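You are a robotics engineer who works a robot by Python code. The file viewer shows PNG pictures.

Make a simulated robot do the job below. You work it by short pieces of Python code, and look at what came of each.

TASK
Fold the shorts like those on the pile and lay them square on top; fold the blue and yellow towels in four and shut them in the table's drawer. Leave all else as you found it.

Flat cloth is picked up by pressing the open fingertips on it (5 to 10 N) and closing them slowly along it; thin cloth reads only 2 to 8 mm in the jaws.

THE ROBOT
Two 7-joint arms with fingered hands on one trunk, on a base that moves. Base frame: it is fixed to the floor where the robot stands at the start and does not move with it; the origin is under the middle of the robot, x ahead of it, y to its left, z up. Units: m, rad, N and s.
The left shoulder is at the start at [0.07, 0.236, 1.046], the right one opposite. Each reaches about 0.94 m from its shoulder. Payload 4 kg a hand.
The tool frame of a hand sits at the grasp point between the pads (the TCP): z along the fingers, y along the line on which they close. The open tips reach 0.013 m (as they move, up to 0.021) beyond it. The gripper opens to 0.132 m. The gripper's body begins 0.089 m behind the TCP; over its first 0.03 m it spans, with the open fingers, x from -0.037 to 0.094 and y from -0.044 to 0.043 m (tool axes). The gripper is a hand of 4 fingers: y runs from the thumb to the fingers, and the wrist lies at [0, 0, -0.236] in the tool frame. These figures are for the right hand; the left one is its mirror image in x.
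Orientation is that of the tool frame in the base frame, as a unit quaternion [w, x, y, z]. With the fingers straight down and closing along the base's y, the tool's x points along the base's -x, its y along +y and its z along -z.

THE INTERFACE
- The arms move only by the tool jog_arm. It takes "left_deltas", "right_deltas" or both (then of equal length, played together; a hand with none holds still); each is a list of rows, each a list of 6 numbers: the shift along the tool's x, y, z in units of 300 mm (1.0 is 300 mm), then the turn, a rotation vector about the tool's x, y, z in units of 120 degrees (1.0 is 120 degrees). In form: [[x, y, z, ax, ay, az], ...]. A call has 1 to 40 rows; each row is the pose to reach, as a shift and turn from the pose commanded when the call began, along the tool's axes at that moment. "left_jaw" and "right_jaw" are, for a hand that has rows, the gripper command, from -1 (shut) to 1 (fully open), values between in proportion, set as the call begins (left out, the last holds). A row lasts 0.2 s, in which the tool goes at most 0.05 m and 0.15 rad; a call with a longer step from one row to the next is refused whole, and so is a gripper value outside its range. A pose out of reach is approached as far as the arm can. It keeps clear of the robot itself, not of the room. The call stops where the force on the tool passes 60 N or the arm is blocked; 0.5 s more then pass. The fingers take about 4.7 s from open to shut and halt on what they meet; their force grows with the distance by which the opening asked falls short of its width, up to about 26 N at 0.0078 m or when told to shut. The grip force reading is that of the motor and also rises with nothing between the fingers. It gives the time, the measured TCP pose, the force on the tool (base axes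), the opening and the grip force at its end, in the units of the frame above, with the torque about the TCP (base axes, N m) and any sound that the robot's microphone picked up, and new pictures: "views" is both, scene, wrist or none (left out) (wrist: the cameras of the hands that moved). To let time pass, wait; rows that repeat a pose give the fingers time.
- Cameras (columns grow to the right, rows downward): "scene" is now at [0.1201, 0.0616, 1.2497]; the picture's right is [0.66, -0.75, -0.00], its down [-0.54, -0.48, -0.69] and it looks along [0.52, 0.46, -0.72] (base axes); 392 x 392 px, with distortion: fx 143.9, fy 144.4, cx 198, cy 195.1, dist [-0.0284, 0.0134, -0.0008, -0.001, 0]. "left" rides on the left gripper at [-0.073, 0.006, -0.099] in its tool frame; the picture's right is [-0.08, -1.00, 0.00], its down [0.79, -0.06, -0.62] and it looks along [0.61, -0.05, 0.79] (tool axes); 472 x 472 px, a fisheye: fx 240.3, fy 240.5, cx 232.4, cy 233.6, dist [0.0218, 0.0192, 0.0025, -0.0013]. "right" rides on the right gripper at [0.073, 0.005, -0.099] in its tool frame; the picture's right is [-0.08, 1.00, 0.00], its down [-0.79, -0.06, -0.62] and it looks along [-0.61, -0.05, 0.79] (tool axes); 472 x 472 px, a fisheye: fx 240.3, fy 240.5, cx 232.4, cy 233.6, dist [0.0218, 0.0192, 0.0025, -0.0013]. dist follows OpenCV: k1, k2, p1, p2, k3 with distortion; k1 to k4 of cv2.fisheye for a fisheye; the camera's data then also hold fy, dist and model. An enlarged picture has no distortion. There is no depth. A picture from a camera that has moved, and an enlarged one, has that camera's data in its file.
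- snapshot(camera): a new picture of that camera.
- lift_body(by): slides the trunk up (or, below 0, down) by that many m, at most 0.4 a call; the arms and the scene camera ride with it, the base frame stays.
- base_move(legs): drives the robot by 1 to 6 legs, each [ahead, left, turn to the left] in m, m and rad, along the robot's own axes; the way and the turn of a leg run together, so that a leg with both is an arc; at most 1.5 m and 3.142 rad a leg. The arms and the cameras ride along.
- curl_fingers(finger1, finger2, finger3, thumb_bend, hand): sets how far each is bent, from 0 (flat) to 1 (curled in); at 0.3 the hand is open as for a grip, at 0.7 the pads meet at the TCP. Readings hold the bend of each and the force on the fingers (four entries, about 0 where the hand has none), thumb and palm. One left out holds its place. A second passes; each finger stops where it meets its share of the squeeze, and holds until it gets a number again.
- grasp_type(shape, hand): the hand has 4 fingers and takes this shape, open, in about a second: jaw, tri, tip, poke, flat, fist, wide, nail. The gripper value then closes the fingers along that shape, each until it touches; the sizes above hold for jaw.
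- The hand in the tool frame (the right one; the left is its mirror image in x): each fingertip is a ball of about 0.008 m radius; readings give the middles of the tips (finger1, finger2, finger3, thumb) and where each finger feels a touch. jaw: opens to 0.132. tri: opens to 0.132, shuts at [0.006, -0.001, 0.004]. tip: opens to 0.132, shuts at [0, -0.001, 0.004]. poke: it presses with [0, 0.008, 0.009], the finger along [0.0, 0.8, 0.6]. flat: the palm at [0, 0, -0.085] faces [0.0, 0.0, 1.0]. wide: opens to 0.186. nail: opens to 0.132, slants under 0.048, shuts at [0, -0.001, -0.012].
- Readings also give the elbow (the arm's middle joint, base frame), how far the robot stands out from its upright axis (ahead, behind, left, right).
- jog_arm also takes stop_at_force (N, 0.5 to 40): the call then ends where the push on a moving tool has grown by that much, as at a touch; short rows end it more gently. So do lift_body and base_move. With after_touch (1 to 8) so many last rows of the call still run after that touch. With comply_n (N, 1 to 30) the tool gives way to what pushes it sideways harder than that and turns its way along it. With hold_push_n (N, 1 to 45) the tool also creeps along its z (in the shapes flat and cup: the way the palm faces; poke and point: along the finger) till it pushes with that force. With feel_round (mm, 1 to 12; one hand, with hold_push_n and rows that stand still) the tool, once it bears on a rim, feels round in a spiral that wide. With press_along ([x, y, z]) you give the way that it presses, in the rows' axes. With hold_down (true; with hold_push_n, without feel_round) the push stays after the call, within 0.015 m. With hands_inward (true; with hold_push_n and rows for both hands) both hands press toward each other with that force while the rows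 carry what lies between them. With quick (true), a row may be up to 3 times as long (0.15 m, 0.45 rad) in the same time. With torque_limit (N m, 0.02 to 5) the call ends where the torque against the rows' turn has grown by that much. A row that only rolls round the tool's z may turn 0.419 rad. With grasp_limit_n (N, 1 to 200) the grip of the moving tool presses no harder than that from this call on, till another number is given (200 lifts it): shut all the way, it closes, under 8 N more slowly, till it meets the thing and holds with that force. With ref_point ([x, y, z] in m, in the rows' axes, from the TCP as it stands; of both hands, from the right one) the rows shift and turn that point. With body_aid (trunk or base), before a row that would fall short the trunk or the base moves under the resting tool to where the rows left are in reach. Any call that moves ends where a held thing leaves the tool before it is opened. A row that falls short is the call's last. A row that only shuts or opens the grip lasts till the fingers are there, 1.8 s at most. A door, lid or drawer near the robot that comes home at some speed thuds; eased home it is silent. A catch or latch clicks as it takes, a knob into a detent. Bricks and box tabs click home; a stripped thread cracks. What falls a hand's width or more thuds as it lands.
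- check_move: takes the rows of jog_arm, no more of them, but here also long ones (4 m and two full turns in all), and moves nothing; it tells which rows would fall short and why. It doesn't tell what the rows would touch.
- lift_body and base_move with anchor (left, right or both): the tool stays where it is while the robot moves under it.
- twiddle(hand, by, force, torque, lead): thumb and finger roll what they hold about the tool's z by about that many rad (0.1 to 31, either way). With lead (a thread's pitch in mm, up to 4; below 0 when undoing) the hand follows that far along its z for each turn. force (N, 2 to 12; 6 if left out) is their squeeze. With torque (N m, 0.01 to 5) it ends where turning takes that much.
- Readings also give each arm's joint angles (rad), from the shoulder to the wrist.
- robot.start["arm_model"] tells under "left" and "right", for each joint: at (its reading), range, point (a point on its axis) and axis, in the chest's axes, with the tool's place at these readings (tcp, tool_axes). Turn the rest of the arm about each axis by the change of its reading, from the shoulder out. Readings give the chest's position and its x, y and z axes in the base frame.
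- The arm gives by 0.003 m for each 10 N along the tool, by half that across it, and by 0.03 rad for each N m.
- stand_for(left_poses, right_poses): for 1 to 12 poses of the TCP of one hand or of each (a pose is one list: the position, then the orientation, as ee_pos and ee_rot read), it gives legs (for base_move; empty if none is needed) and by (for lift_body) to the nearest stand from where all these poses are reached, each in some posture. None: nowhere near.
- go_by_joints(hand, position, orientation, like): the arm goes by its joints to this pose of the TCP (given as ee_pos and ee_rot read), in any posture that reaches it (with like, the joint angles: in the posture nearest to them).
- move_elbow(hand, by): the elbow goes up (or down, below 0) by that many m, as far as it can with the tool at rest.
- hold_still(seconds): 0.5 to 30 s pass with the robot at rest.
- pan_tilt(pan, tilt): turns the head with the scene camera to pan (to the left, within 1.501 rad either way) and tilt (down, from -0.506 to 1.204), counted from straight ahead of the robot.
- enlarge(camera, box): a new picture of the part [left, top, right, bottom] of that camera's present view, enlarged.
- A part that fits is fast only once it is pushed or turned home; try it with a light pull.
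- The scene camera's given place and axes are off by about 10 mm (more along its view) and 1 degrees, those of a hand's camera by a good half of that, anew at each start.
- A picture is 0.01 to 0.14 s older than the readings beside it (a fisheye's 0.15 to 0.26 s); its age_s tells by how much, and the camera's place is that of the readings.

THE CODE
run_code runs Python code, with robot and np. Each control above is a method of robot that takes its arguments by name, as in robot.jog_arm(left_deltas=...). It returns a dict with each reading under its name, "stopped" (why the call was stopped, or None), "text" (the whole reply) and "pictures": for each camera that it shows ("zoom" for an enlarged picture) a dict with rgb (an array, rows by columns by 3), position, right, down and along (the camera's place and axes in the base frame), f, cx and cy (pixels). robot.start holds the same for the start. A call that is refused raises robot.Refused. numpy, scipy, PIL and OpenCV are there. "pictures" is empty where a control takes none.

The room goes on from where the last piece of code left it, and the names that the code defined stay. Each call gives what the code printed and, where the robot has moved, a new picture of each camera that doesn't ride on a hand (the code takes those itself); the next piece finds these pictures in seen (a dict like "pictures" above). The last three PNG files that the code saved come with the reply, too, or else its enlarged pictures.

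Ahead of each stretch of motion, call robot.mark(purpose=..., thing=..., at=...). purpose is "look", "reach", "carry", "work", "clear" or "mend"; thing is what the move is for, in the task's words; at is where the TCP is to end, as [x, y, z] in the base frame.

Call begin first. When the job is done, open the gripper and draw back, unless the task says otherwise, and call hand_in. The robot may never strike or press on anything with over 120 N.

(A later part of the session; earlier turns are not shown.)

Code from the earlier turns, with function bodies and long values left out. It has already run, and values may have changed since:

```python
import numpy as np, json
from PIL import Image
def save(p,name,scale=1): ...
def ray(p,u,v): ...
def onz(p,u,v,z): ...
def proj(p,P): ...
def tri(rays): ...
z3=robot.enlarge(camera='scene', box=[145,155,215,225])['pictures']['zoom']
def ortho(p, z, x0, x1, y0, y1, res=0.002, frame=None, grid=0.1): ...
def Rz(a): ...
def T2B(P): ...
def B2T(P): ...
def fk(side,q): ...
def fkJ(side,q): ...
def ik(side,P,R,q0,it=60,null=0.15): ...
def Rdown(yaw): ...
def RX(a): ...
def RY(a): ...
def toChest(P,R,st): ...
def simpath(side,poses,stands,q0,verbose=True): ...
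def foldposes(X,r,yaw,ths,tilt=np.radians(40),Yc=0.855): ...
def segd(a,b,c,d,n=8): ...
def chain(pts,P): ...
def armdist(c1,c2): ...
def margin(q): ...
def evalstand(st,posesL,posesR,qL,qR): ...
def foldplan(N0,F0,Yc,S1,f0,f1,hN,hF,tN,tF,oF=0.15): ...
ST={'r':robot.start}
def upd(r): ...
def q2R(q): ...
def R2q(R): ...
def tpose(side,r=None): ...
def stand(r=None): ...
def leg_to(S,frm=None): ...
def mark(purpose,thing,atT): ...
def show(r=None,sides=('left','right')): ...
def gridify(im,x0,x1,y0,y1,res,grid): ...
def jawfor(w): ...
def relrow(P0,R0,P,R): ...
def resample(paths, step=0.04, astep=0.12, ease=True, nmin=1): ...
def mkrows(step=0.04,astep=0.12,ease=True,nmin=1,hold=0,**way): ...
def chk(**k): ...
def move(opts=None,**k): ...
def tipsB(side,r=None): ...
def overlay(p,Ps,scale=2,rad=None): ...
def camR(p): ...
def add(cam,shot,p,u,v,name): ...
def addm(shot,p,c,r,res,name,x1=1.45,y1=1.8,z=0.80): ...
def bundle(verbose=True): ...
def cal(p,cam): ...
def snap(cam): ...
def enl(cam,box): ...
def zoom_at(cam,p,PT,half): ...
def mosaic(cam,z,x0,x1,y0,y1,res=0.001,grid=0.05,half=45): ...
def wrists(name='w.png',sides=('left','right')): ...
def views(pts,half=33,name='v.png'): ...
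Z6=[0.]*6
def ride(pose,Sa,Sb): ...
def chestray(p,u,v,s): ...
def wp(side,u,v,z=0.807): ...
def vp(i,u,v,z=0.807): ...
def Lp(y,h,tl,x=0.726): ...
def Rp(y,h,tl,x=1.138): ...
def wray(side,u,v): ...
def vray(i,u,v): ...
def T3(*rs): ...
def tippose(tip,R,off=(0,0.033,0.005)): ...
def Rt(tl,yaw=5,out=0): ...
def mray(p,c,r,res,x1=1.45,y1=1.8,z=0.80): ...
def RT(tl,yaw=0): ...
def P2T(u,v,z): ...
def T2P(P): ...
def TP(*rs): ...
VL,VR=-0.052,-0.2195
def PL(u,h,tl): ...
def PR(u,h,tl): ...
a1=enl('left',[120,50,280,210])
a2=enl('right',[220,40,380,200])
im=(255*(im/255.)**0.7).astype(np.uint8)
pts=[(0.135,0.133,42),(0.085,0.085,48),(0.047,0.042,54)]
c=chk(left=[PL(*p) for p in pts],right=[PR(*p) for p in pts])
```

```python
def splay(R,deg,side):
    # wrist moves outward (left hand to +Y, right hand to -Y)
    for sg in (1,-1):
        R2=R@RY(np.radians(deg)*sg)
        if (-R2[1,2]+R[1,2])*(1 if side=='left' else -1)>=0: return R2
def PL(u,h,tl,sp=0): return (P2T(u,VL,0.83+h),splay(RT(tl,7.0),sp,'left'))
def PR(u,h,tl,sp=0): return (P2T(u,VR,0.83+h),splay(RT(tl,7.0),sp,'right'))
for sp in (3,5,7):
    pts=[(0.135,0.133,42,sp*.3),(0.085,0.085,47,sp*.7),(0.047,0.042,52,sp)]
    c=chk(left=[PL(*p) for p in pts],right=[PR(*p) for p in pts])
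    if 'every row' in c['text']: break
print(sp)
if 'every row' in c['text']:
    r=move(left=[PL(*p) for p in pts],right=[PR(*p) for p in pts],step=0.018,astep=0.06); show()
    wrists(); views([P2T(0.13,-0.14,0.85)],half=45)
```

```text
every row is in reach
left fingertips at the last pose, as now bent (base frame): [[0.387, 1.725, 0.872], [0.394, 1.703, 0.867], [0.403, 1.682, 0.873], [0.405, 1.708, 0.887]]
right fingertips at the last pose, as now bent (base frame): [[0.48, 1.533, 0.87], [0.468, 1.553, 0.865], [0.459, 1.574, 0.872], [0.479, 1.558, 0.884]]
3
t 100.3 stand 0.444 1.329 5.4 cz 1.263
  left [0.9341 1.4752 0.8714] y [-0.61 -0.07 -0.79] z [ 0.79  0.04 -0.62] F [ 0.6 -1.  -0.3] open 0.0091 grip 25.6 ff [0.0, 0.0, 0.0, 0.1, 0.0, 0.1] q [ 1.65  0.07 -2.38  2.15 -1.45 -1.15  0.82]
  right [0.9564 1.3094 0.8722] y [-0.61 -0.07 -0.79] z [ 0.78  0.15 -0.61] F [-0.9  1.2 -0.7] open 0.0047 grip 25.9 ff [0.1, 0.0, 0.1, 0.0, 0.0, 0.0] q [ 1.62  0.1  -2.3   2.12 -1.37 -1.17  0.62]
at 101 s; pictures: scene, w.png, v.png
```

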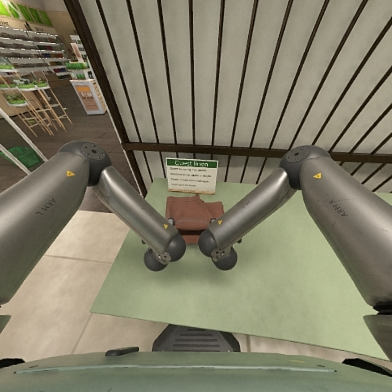

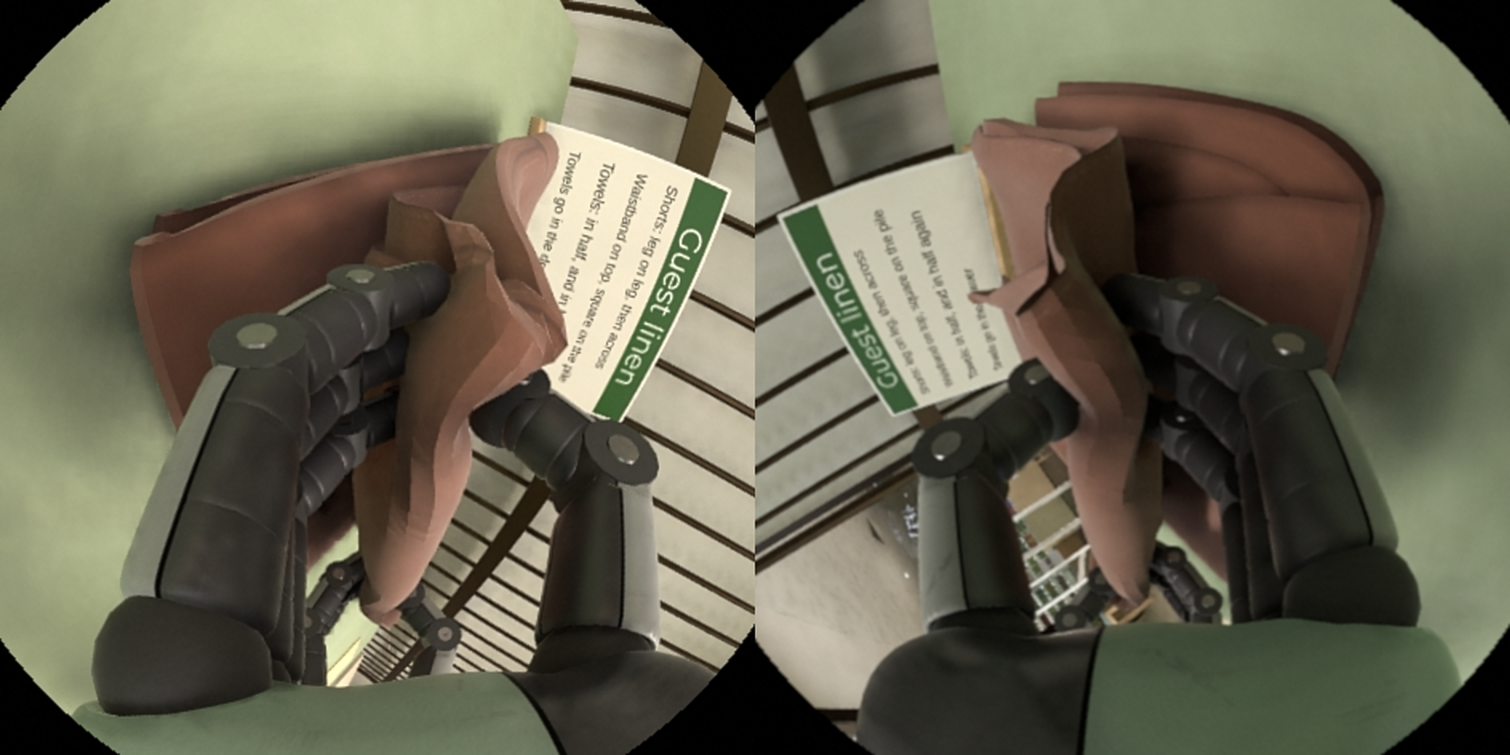

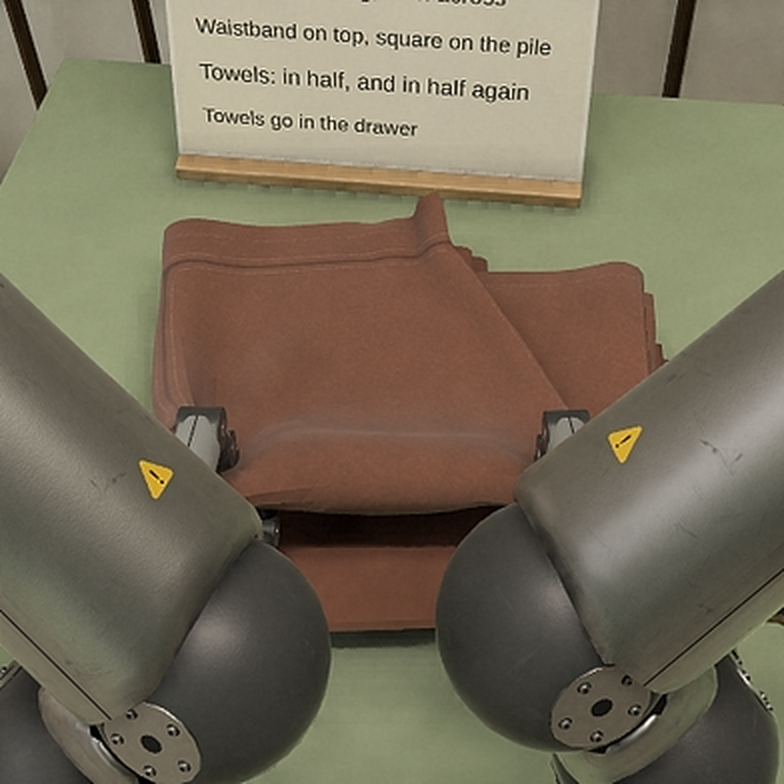

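```python
def pv(i,u,v,z): return T2P(vp(i,u,v,z)).round(3)
print('waist L',pv(0,165,228,0.85),TP(vray(0,165,228),wray('left',555,145)))
print('waist mid',pv(0,300,224,0.842),'waist R',pv(0,445,225,0.845),pv(0,437,194,0.86),TP(vray(0,437,194),wray('right',968,297)))
print('hem R',pv(0,640,266,0.835),TP(vray(0,640,266),wray('right',985,122)))
print('crest',pv(0,380,513,0.885),pv(0,380,513,0.895),'pile near edge',pv(0,380,628,0.829))
print('sign base',vp(0,177,178,0.805),vp(0,580,206,0.805))
```

```text
waist L [0.267 0.015 0.85 ] (array([0.2652, 0.0099, 0.8487]), [0.0052, 0.0052])
waist mid [ 0.276 -0.074  0.842] waist R [ 0.27  -0.172  0.845] [ 0.284 -0.167  0.86 ] (array([ 0.2639, -0.1654,  0.8793]), [0.0011, 0.0011])
hem R [ 0.238 -0.3    0.835] (array([ 0.2324, -0.297 ,  0.8409]), [0.002, 0.002])
crest [ 0.028 -0.131  0.885] [ 0.022 -0.131  0.895] pile near edge [-0.007 -0.129  0.829]
sign base [1.237 1.59  0.805] [1.238 1.29  0.805]
at 101 s; pictures: none, as the robot has not moved
```

```python
pts=[(0.036,0.042,51,4)]
c=chk(left=[PL(*p) for p in pts],right=[PR(*p) for p in pts])
if 'every row' in c['text']:
    r=move(left=[PL(*p) for p in pts],right=[PR(*p) for p in pts],nmin=2)
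    mark('clear','shorts',P2T(-0.06,VL,0.88))
    pts=[(0.030,0.046,50,4)]
    r=move(left=[PL(*p) for p in pts],right=[PR(*p) for p in pts],nmin=7,hold=2,opts=dict(left_jaw=jawfor(0.055),right_jaw=jawfor(0.055))); show()
    wrists(); views([P2T(0.13,-0.14,0.85)],half=45)
```

```text
every row is in reach
left fingertips at the last pose, as now bent (base frame): [[0.378, 1.72, 0.872], [0.385, 1.697, 0.868], [0.395, 1.677, 0.873], [0.396, 1.703, 0.887]]
right fingertips at the last pose, as now bent (base frame): [[0.471, 1.527, 0.869], [0.458, 1.547, 0.865], [0.449, 1.568, 0.872], [0.469, 1.552, 0.883]]
t 103.3 stand 0.444 1.329 5.4 cz 1.265
  left [0.918  1.4728 0.8752] y [-0.63 -0.08 -0.77] z [ 0.77  0.02 -0.64] F [ 0.3 -0.5 -0.5] open 0.0559 grip 0.2 ff [0.0, 0.1, 0.0, 0.1, 0.0, 0.0] q [ 1.72 -0.03 -2.47  2.22 -1.39 -1.1   0.93]
  right [0.939  1.3054 0.8757] y [-0.64 -0.08 -0.76] z [ 0.75  0.17 -0.64] F [-1.4  0.3 -0.1] open 0.0545 grip 0.1 ff [0.1, 0.1, 0.0, 0.0, 0.0, 0.0] q [ 1.64  0.12 -2.29  2.18 -1.36 -1.15  0.61]
at 103 s; pictures: scene, w.png, v.png
```

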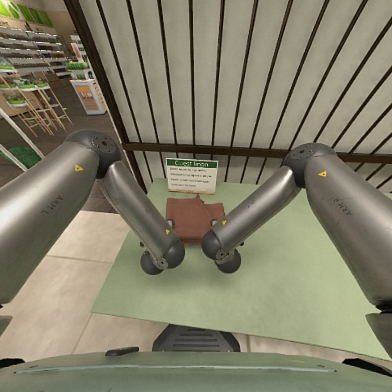

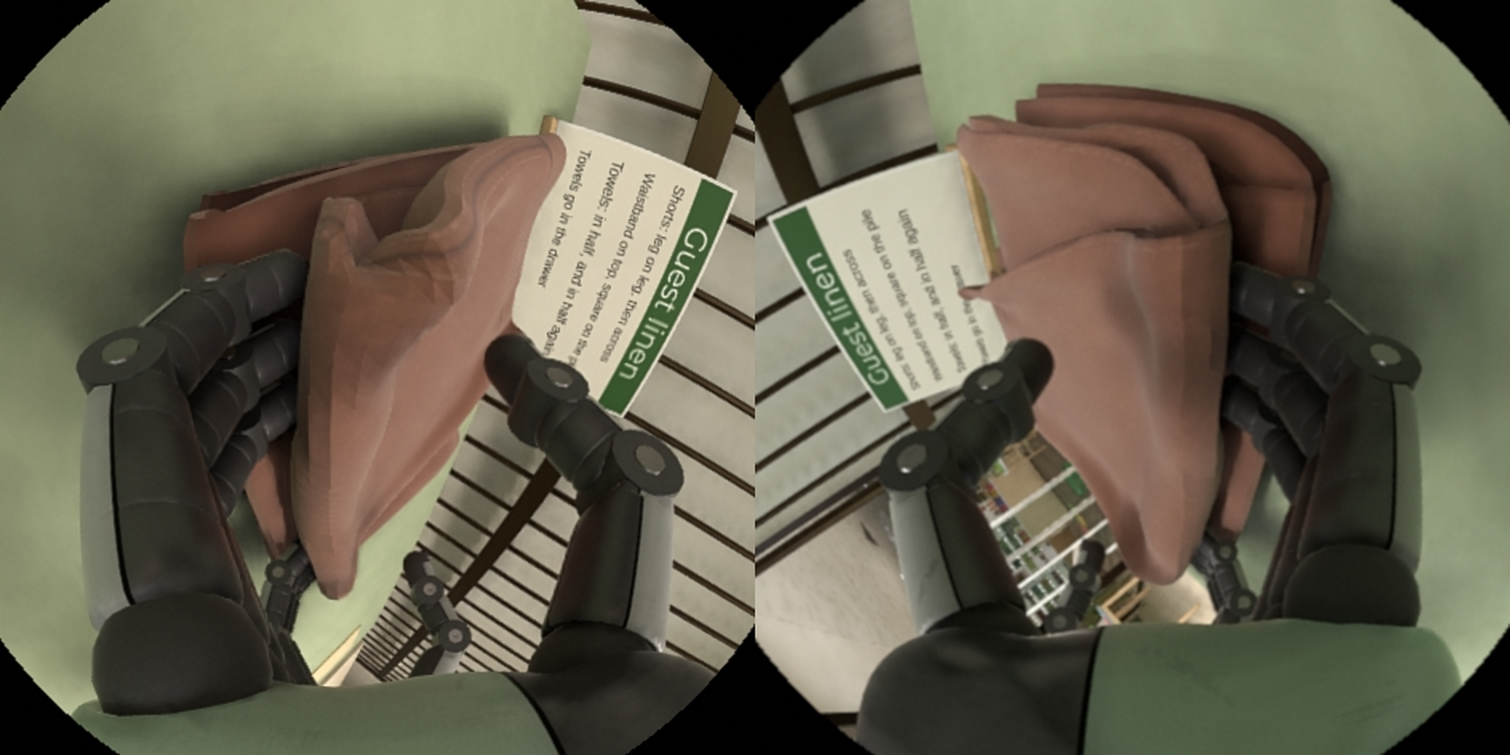

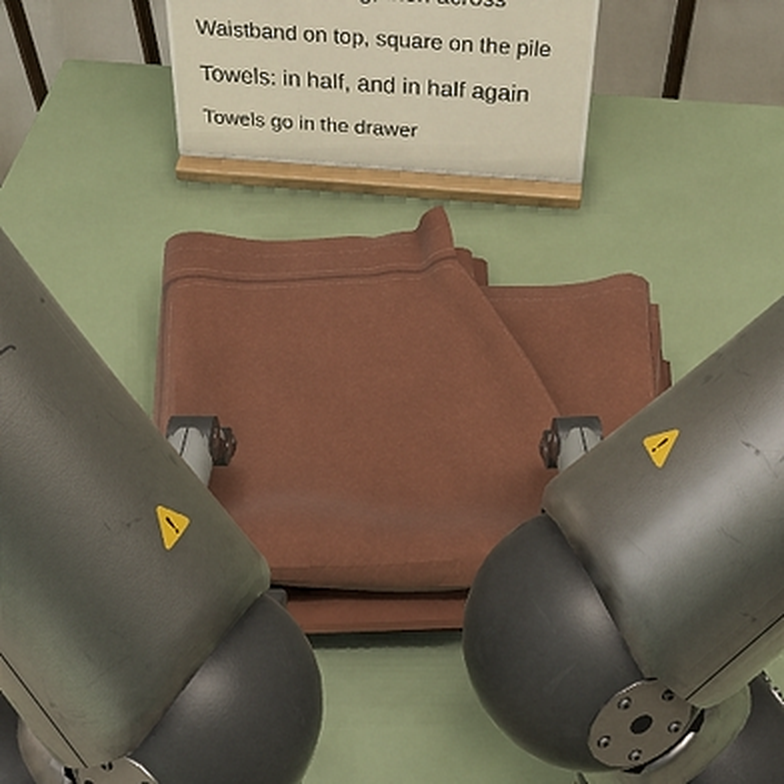

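```python
def PLv(u,v,h,tl,sp=0): return (P2T(u,v,0.83+h),splay(RT(tl,7.0),sp,'left'))
def PRv(u,v,h,tl,sp=0): return (P2T(u,v,0.83+h),splay(RT(tl,7.0),sp,'right'))
wl=[PLv(0.0,VL,0.044,44,4),PLv(-0.04,VL+0.005,0.044,34,4),PLv(-0.07,VL+0.03,0.07,20,2),PLv(-0.08,VL+0.07,0.11,5,0)]
wr=[PRv(0.0,VR,0.044,44,4),PRv(-0.04,VR-0.005,0.044,34,4),PRv(-0.07,VR-0.03,0.07,20,2),PRv(-0.08,VR-0.07,0.11,5,0)]
c=chk(left=wl,right=wr)
if 'every row' in c['text']:
    mark('clear','shorts',wl[-1][0])
    r=move(left=wl,right=wr,step=0.025,astep=0.1); show()
    wrists(); views([P2T(0.13,-0.14,0.85)],half=45)
```

```text
every row is in reach
left fingertips at the last pose, as now bent (base frame): [[0.206, 1.711, 0.933], [0.216, 1.691, 0.932], [0.226, 1.67, 0.932], [0.282, 1.723, 0.941]]
right fingertips at the last pose, as now bent (base frame): [[0.364, 1.397, 0.931], [0.353, 1.417, 0.931], [0.342, 1.438, 0.931], [0.418, 1.449, 0.939]]
t 106.0 stand 0.444 1.329 5.4 cz 1.263
  left [0.8005 1.5268 0.941 ] y [-0.99 -0.12 -0.08] z [ 0.08  0.01 -1.  ] F [ 0.1  0.1 -0.2] open 0.0559 grip 0.1 ff [0.0, 0.0, 0.0, 0.0, 0.0, 0.1] q [ 2.04  0.62 -2.15  2.42 -1.11 -0.04  0.15]
  right [0.8381 1.2234 0.9403] y [-0.99 -0.12 -0.09] z [ 0.09  0.01 -1.  ] F [-0.   0.2  0.2] open 0.0545 grip 0.0 ff [0.1, 0.0, 0.0, 0.0, 0.1, 0.1] q [ 1.94  0.59 -2.03  2.37 -1.19 -0.06  0.12]
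at 106 s; pictures: scene, w.png, v.png
```

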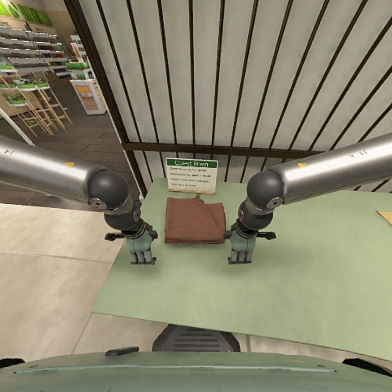

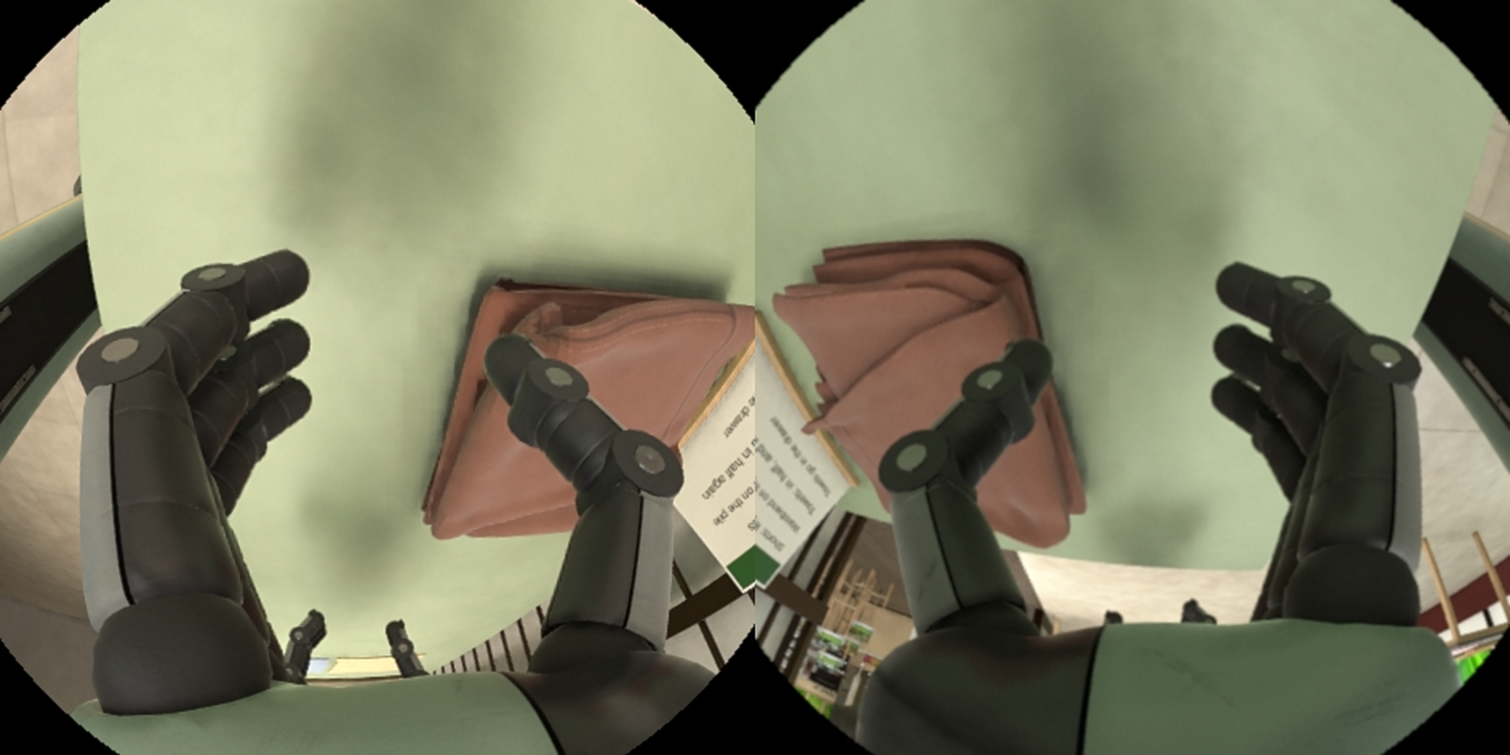

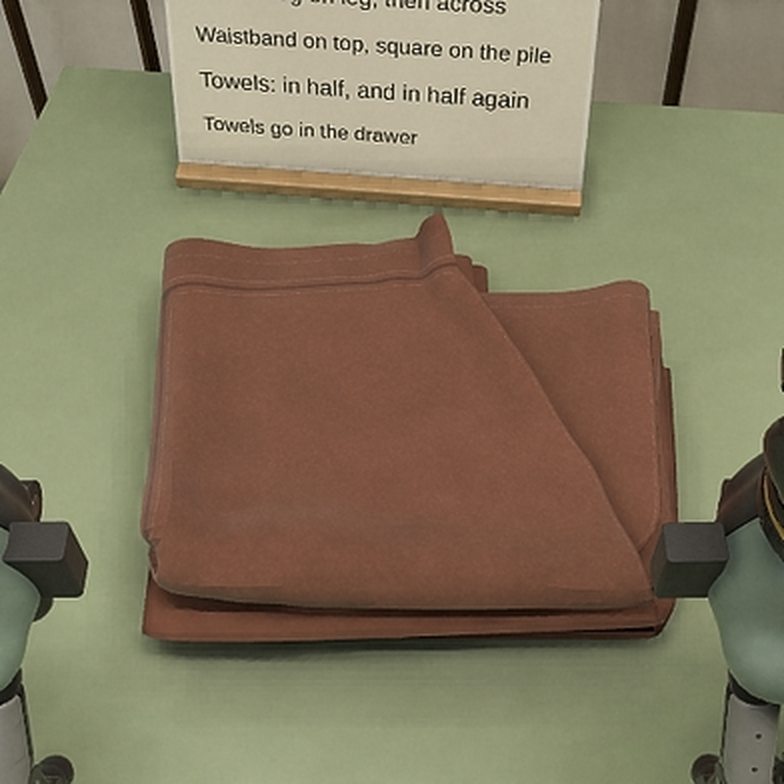

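```python
print('waist L',pv(0,165,246,0.848),'hem R',pv(0,648,287,0.838),'fold mid',pv(0,400,607,0.85),'fold L',pv(0,157,585,0.85),'fold R',pv(0,655,597,0.85),'pile NL',pv(0,143,632,0.829))
print('corner',TP(vray(0,437,211),wray('right',803,431)))
print('fold R',TP(vray(0,655,597),wray('left',437,537)), 'fold L',TP(vray(0,157,575),wray('right',1055,545)))
a1=zoom_at('right',ST['w']['right'],P2T(0.24,-0.17,0.86),40); a2=zoom_at('left',ST['w']['left'],P2T(0.08,-0.02,0.85),75)
im=np.hstack([a1['rgb'],a2['rgb']]); im=(255*(im/255.)**0.8).astype(np.uint8); Image.fromarray(im).resize((1510,755),Image.LANCZOS).save('a.png')
views([P2T(0.25,-0.17,0.86),P2T(0.02,-0.03,0.85)],half=14)
```

```text
waist L [0.26  0.015 0.848] hem R [ 0.225 -0.304  0.838] fold mid [-0.003 -0.14   0.85 ] fold L [ 0.014 -0.013  0.85 ] fold R [-0.    -0.273  0.85 ] pile NL [-0.003 -0.005  0.829]
corner (array([ 0.2586, -0.1664,  0.8781]), [0.0006, 0.0006])
fold R (array([ 0.0025, -0.2727,  0.8507]), [0.0026, 0.0026]) fold L (array([ 0.0152, -0.0176,  0.8748]), [0.0087, 0.0087])
at 106 s; pictures: a.png, v.png
```

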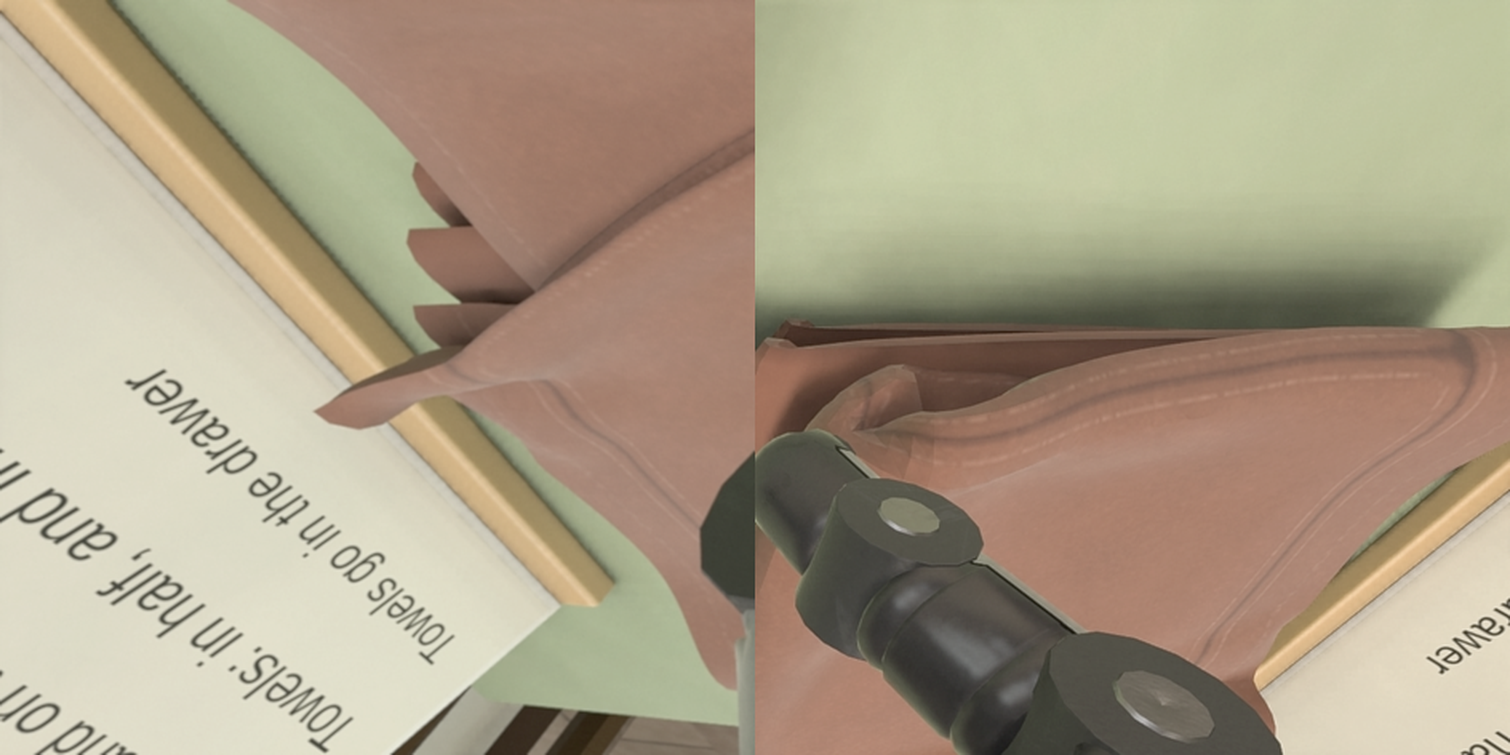

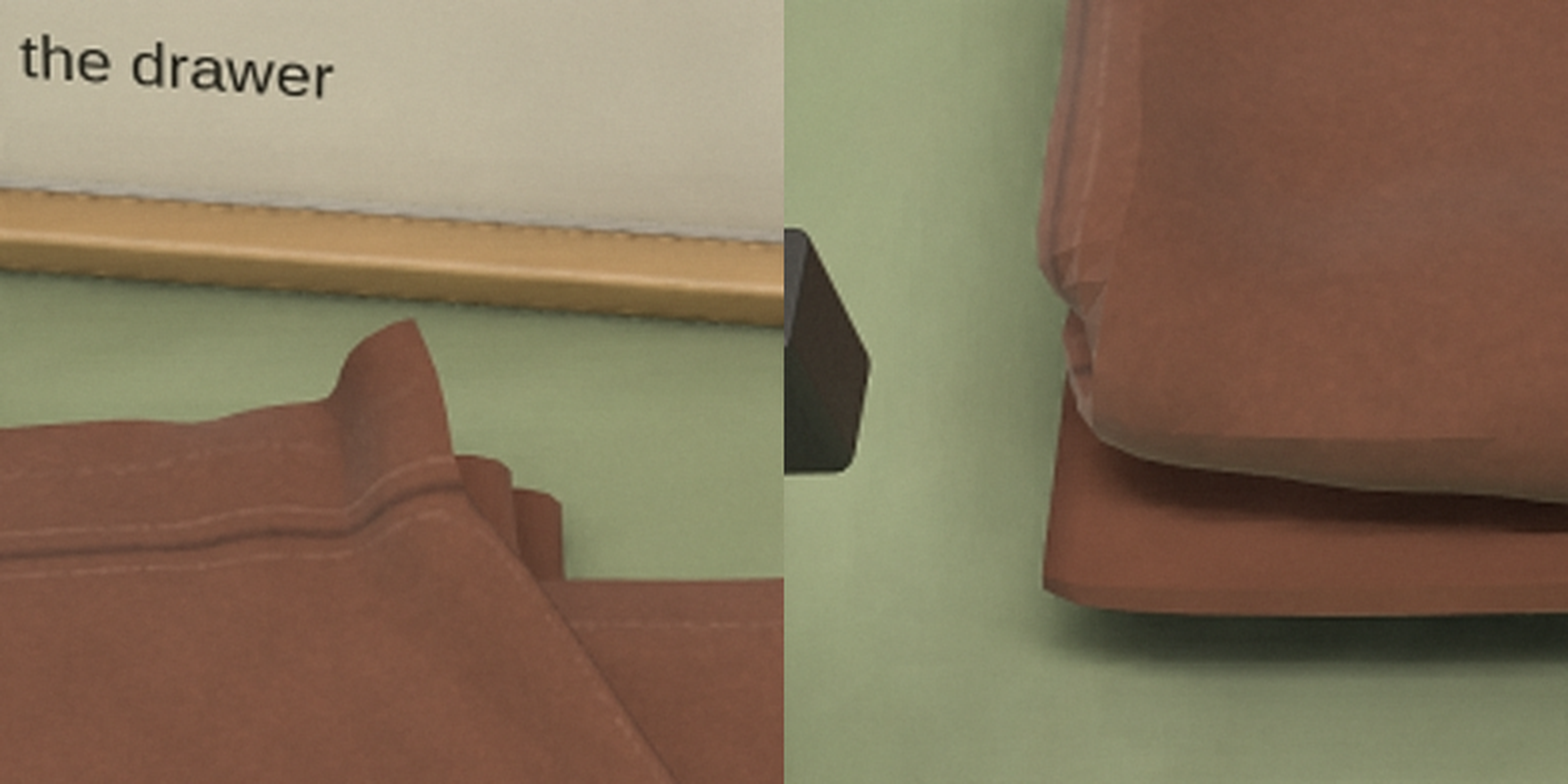

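```python
Rp_=RT(28,7.0); off=(0.023,0.035,0.005)
w=[tippose(P2T(0.10,-0.22,0.935),RT(18,7.0),off),tippose(P2T(0.235,-0.150,0.905),Rp_,off),tippose(P2T(0.243,-0.156,0.885),Rp_,off),tippose(P2T(0.243,-0.174,0.860),Rp_,off)]
c=chk(right=w)
if 'every row' in c['text']:
    mark('mend','shorts',w[-1][0])
    r=move(right=w[:2],step=0.04)
    r=move(right=w[2:],step=0.012)
    r=move(right=[tippose(P2T(0.243,-0.174,0.838),Rp_,off)],step=0.005,ease=False,opts=dict(stop_at_force=3)); show()
    print(T2P(B2T(tipsB('right')[0])))
    wrists(sides=('right',)); views([P2T(0.2,-0.14,0.85)],half=35)
```

```text
every row is in reach
right fingertips at the last pose, as now bent (base frame): [[0.622, 1.68, 0.857], [0.611, 1.701, 0.857], [0.601, 1.721, 0.857], [0.668, 1.729, 0.893]]
STOPPED: stopped in row 4 (right hand): the force on the tool changed by as much as was asked; the commanded pose now lies on the row's line, as far along as the tool got
t 111.8 stand 0.444 1.329 5.4 cz 1.263
  left [0.8    1.5282 0.9408] y [-0.99 -0.12 -0.08] z [ 0.08  0.01 -1.  ] F [-0.1 -0.2 -0.2] open 0.0559 grip 0.0 ff [0.0, 0.0, 0.0, 0.1, 0.1, 0.0] q [ 2.03  0.62 -2.15  2.42 -1.11 -0.05  0.15]
  right [1.1696 1.4042 0.8716] y [-0.88 -0.11 -0.47] z [ 0.47  0.06 -0.88] F [-0.7  0.4  2.2] open 0.0545 grip 0.1 ff [0.1, 0.0, 0.0, 0.0, 0.0, 0.0] q [ 1.62 -0.03 -2.12  1.03 -0.89 -0.13 -0.46]
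[ 0.24242411 -0.17351886  0.85081388]
at 112 s; pictures: scene, w.png, v.png
```

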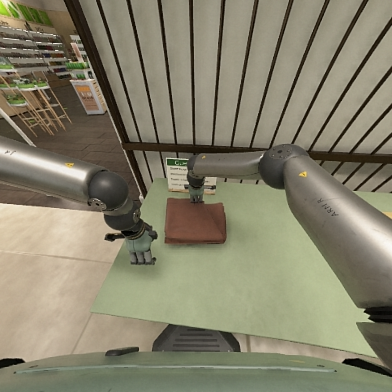

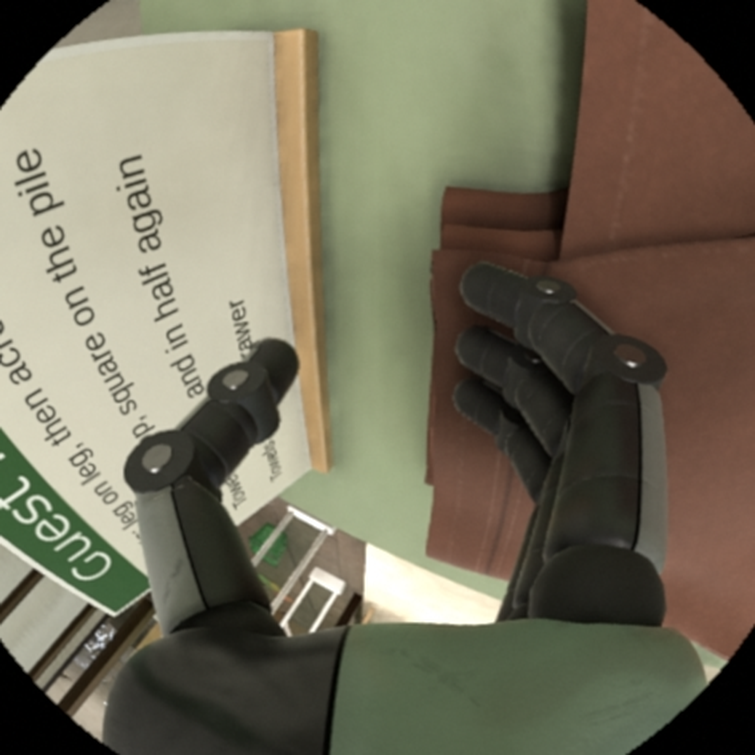

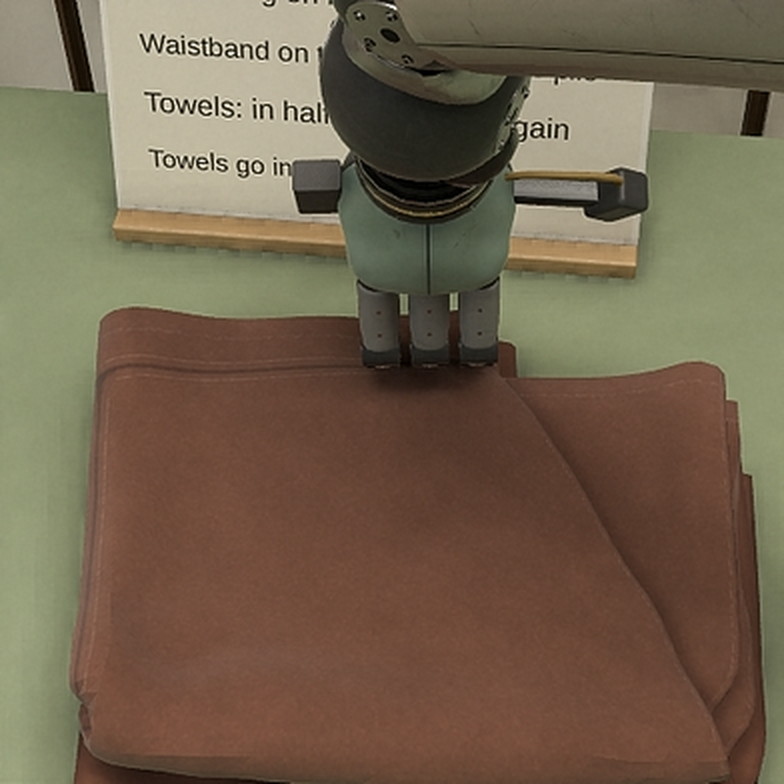

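```python
P0,R0=tpose('right')
w=[(P0+[0,0,0.04],R0),(P2T(0.14,-0.25,0.95),RT(15,6)),(P2T(-0.02,-0.33,0.95),RT(5,5.4))]
mark('clear','shorts',w[-1][0])
r=move(right=w); show()
views([P2T(0.13,-0.14,0.85)],half=45); wrists()
```

```text
t 114.6 stand 0.444 1.329 5.4 cz 1.264
  left [0.8005 1.5276 0.941 ] y [-0.99 -0.12 -0.08] z [ 0.08  0.01 -1.  ] F [-0.  -0.1 -0.1] open 0.0559 grip 0.2 ff [0.1, 0.0, 0.1, 0.1, 0.0, 0.0] q [ 2.03  0.62 -2.15  2.42 -1.11 -0.05  0.15]
  right [0.9034 1.1904 0.9498] y [-0.99 -0.09 -0.08] z [ 0.08  0.01 -1.  ] F [ 0.1  0.1 -0.2] open 0.0547 grip 0.1 ff [0.0, 0.0, 0.1, 0.0, 0.0, 0.0] q [ 1.92  0.71 -2.    2.19 -1.24  0.01 -0.13]
at 115 s; pictures: scene, v.png, w.png
```

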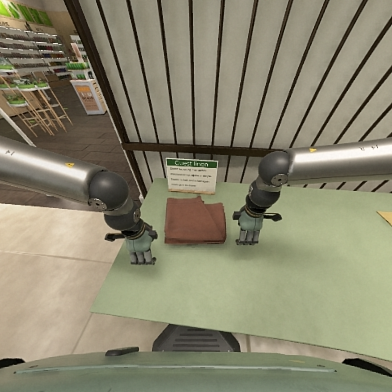

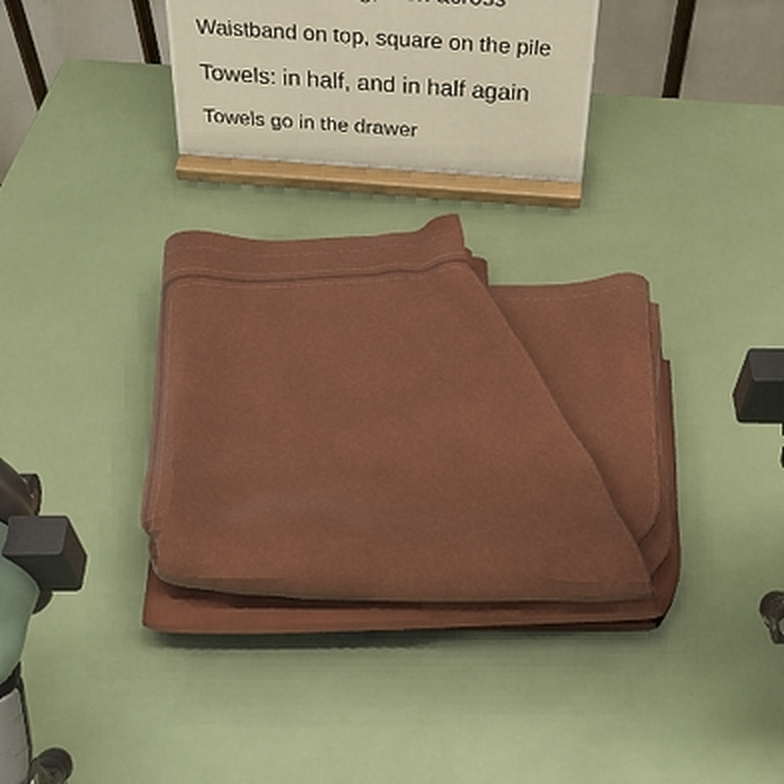

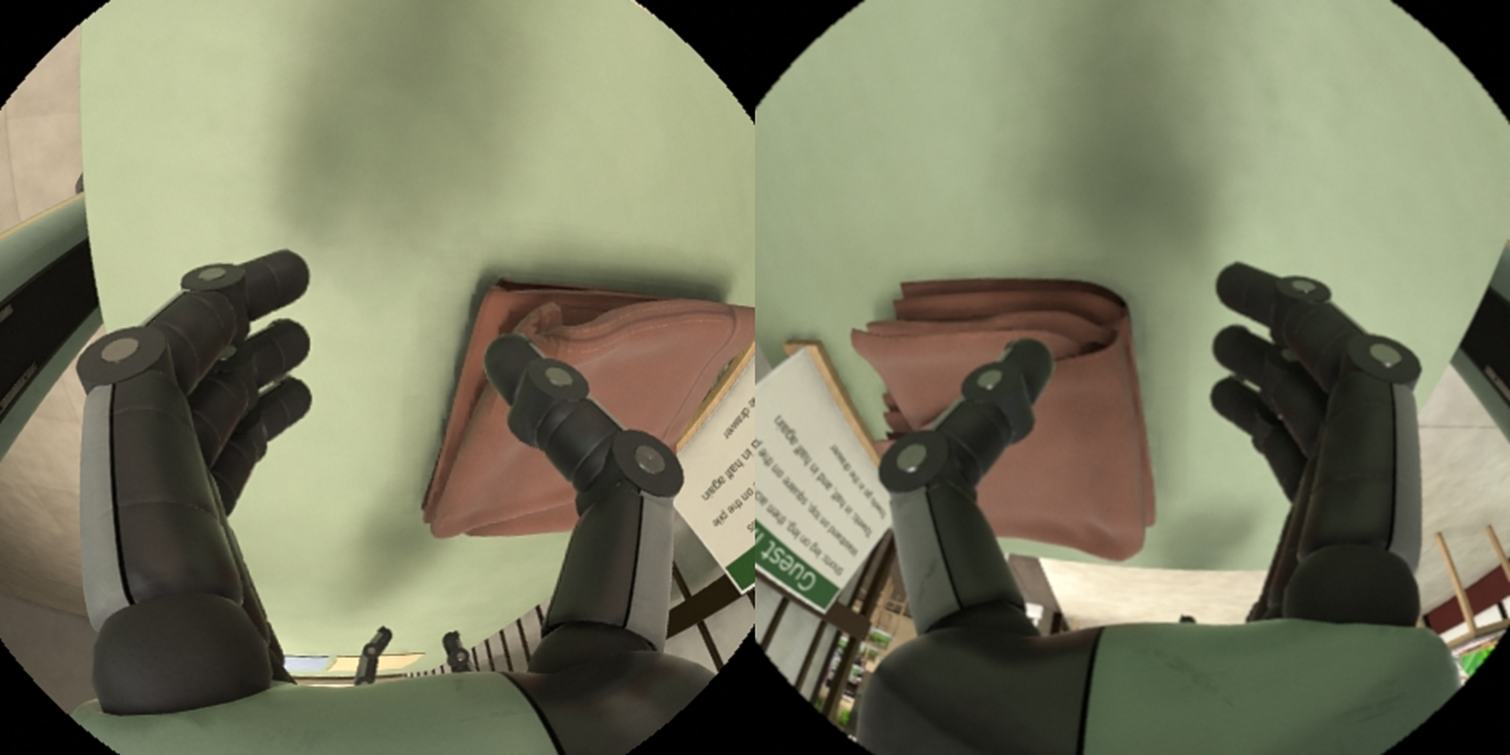

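```python
mark('reach','blue towel',[0.76,0.345,0.82])
r=upd(robot.base_move(legs=[leg_to((0.22,0.25,0.))])); show()
Image.fromarray(mosaic('scene',0.807,0.5,1.3,-0.15,0.65,res=0.0009,grid=0.05)).save('a.png')
views([[0.6,0.25,0.72]],half=65)
```

```text
t 120.3 stand 0.214 0.255 0.2 cz 1.264
  left [0.588  0.4254 0.9407] y [-1.   -0.03 -0.08] z [ 0.08  0.   -1.  ] F [-0.1 -0.1  0.1] open 0.0559 grip 0.1 ff [0.0, 0.0, 0.0, 0.0, 0.1, 0.0] q [ 2.03  0.62 -2.15  2.42 -1.11 -0.05  0.15]
  right [0.6608 0.0805 0.9502] y [-1.   -0.01 -0.08] z [ 0.08  0.   -1.  ] F [0.  0.1 0. ] open 0.0547 grip 0.1 ff [0.1, 0.1, 0.1, 0.0, 0.1, 0.0] q [ 1.92  0.71 -2.    2.19 -1.24  0.01 -0.13]
at 120 s; pictures: scene, a.png, v.png
```

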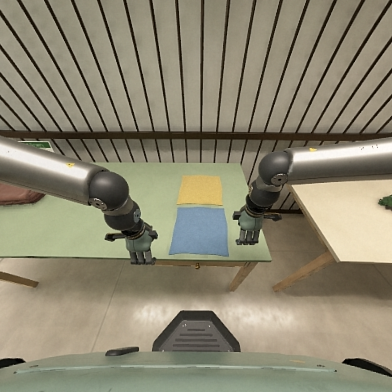

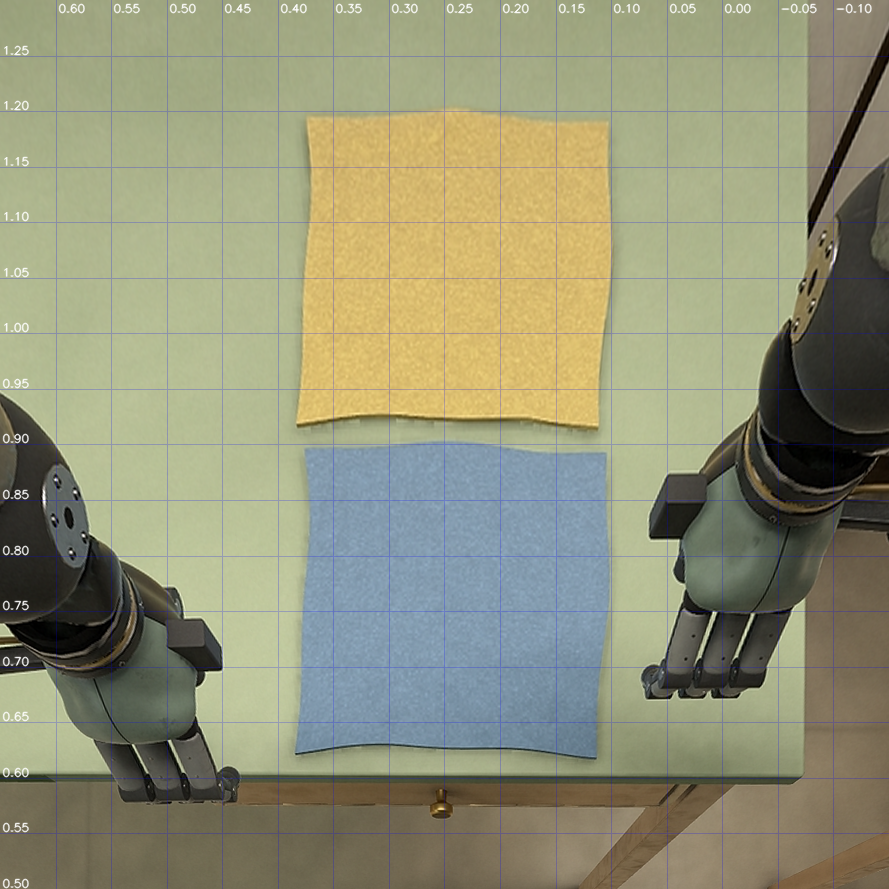

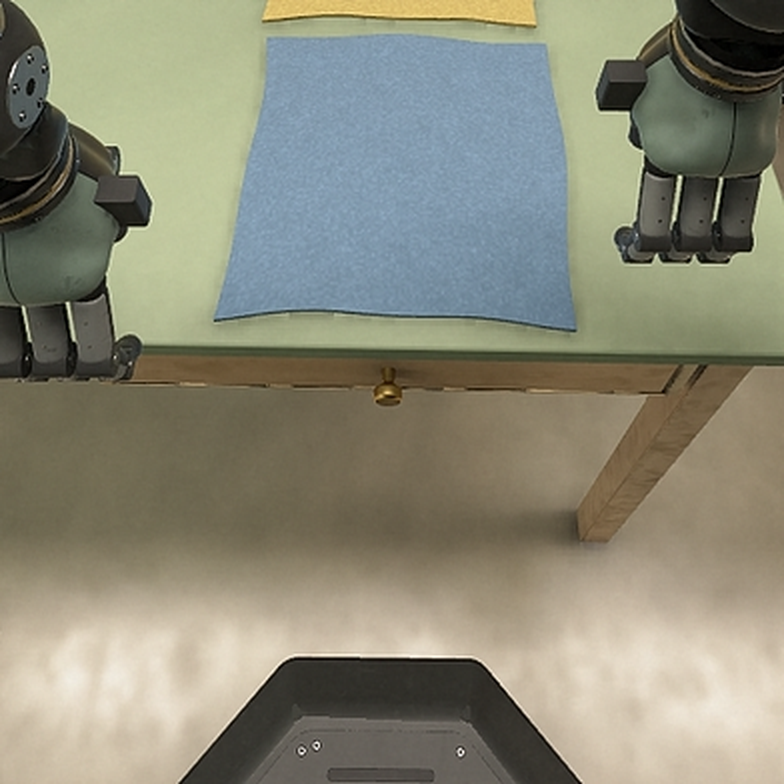

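```python
KNrays=[vray(0,388,397),ray(cal(z3,'scene'),489/2,455/2)]
print('knob',T3(*KNrays), 'root',T3(vray(0,389,370),ray(cal(z3,'scene'),507/2,422/2)))
W=0.05
BL=(0.764,0.333); BR=(0.760,0.147); RBt=Rdown(np.pi-0.02)
wl=[((BL[0]-0.02,BL[1]+0.005,0.87),RBt),((*BL,0.828),RBt)]; wr=[((BR[0]-0.01,BR[1]-0.005,0.87),RBt),((*BR,0.828),RBt)]
c=chk(left=wl,right=wr)
if 'every row' in c['text']:
    mark('reach','blue towel',[*BL,0.82])
    r=move(left=wl,right=wr,opts=dict(left_jaw=jawfor(W),right_jaw=jawfor(W)))
    r=upd(robot.jog_arm(left_deltas=[Z6]*6,right_deltas=[Z6]*6,hold_push_n=7)); show()
    r=upd(robot.jog_arm(left_deltas=[Z6]*8,right_deltas=[Z6]*8,left_jaw=-1,right_jaw=-1,hold_push_n=7)); show()
    print(r['left_fingertips'],r['right_fingertips'])
    wrists(); views([[0.76,0.24,0.82]],half=50)
```

```text
knob (array([0.6024, 0.2535, 0.7022]), [0.0003, 0.0003]) root (array([0.6222, 0.2531, 0.7059]), [0.0005, 0.0005])
every row is in reach
left fingertips at the last pose, as now bent (base frame): [[0.569, 0.578, 0.823], [0.576, 0.556, 0.823], [0.583, 0.534, 0.823], [0.646, 0.579, 0.825]]
right fingertips at the last pose, as now bent (base frame): [[0.642, 0.358, 0.823], [0.635, 0.38, 0.823], [0.627, 0.402, 0.823], [0.703, 0.403, 0.824]]
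t 124.2 stand 0.214 0.255 0.2 cz 1.264
  left [0.7637 0.3323 0.819 ] y [-1.    0.02  0.  ] z [-0.  0. -1.] F [-0.4  1.2  7.7] open 0.0502 grip 0.0 ff [0.0, 0.0, 0.1, 0.0, 0.1, 0.0] q [ 1.69  0.18 -2.21  1.46 -0.97  0.18 -0.3 ]
  right [0.7608 0.1467 0.8202] y [-1.    0.02  0.  ] z [ 0.  0. -1.] F [-0.3 -0.5  6.2] open 0.0503 grip 0.0 ff [0.0, 0.0, 0.0, 0.0, 0.0, 0.1] q [ 1.61  0.35 -2.07  1.52 -1.09  0.06 -0.36]
t 128.8 stand 0.214 0.255 0.2 cz 1.264
  left [0.7643 0.3315 0.8208] y [-1.    0.02 -0.01] z [ 0.01 -0.   -1.  ] F [ 0.4 -2.5  6.9] open 0.0006 grip 25.7 ff [0.0, 0.0, 0.0, 0.0, 0.0, 0.0] q [ 1.69  0.18 -2.21  1.47 -0.97  0.17 -0.3 ]
  right [0.7611 0.1485 0.8212] y [-1.    0.02 -0.01] z [ 0.01  0.01 -1.  ] F [1.5 3.  6.8] open 0.0029 grip 26.3 ff [0.0, 0.1, 0.0, 0.1, 0.1, 0.0] q [ 1.61  0.35 -2.06  1.53 -1.09  0.06 -0.36]
[[-0.0229, -0.0033, 0.0032], [0.0008, 0.0098, 0.0053], [0.023, 0.0008, 0.0045], [0.0003, -0.0116, 0.0027]] [[0.023, -0.0048, 0.001], [0.0002, 0.0061, 0.0064], [-0.0232, 0.0019, 0.0042], [-0.0004, -0.0132, 0.0024]]
at 129 s; pictures: scene, w.png, v.png
```

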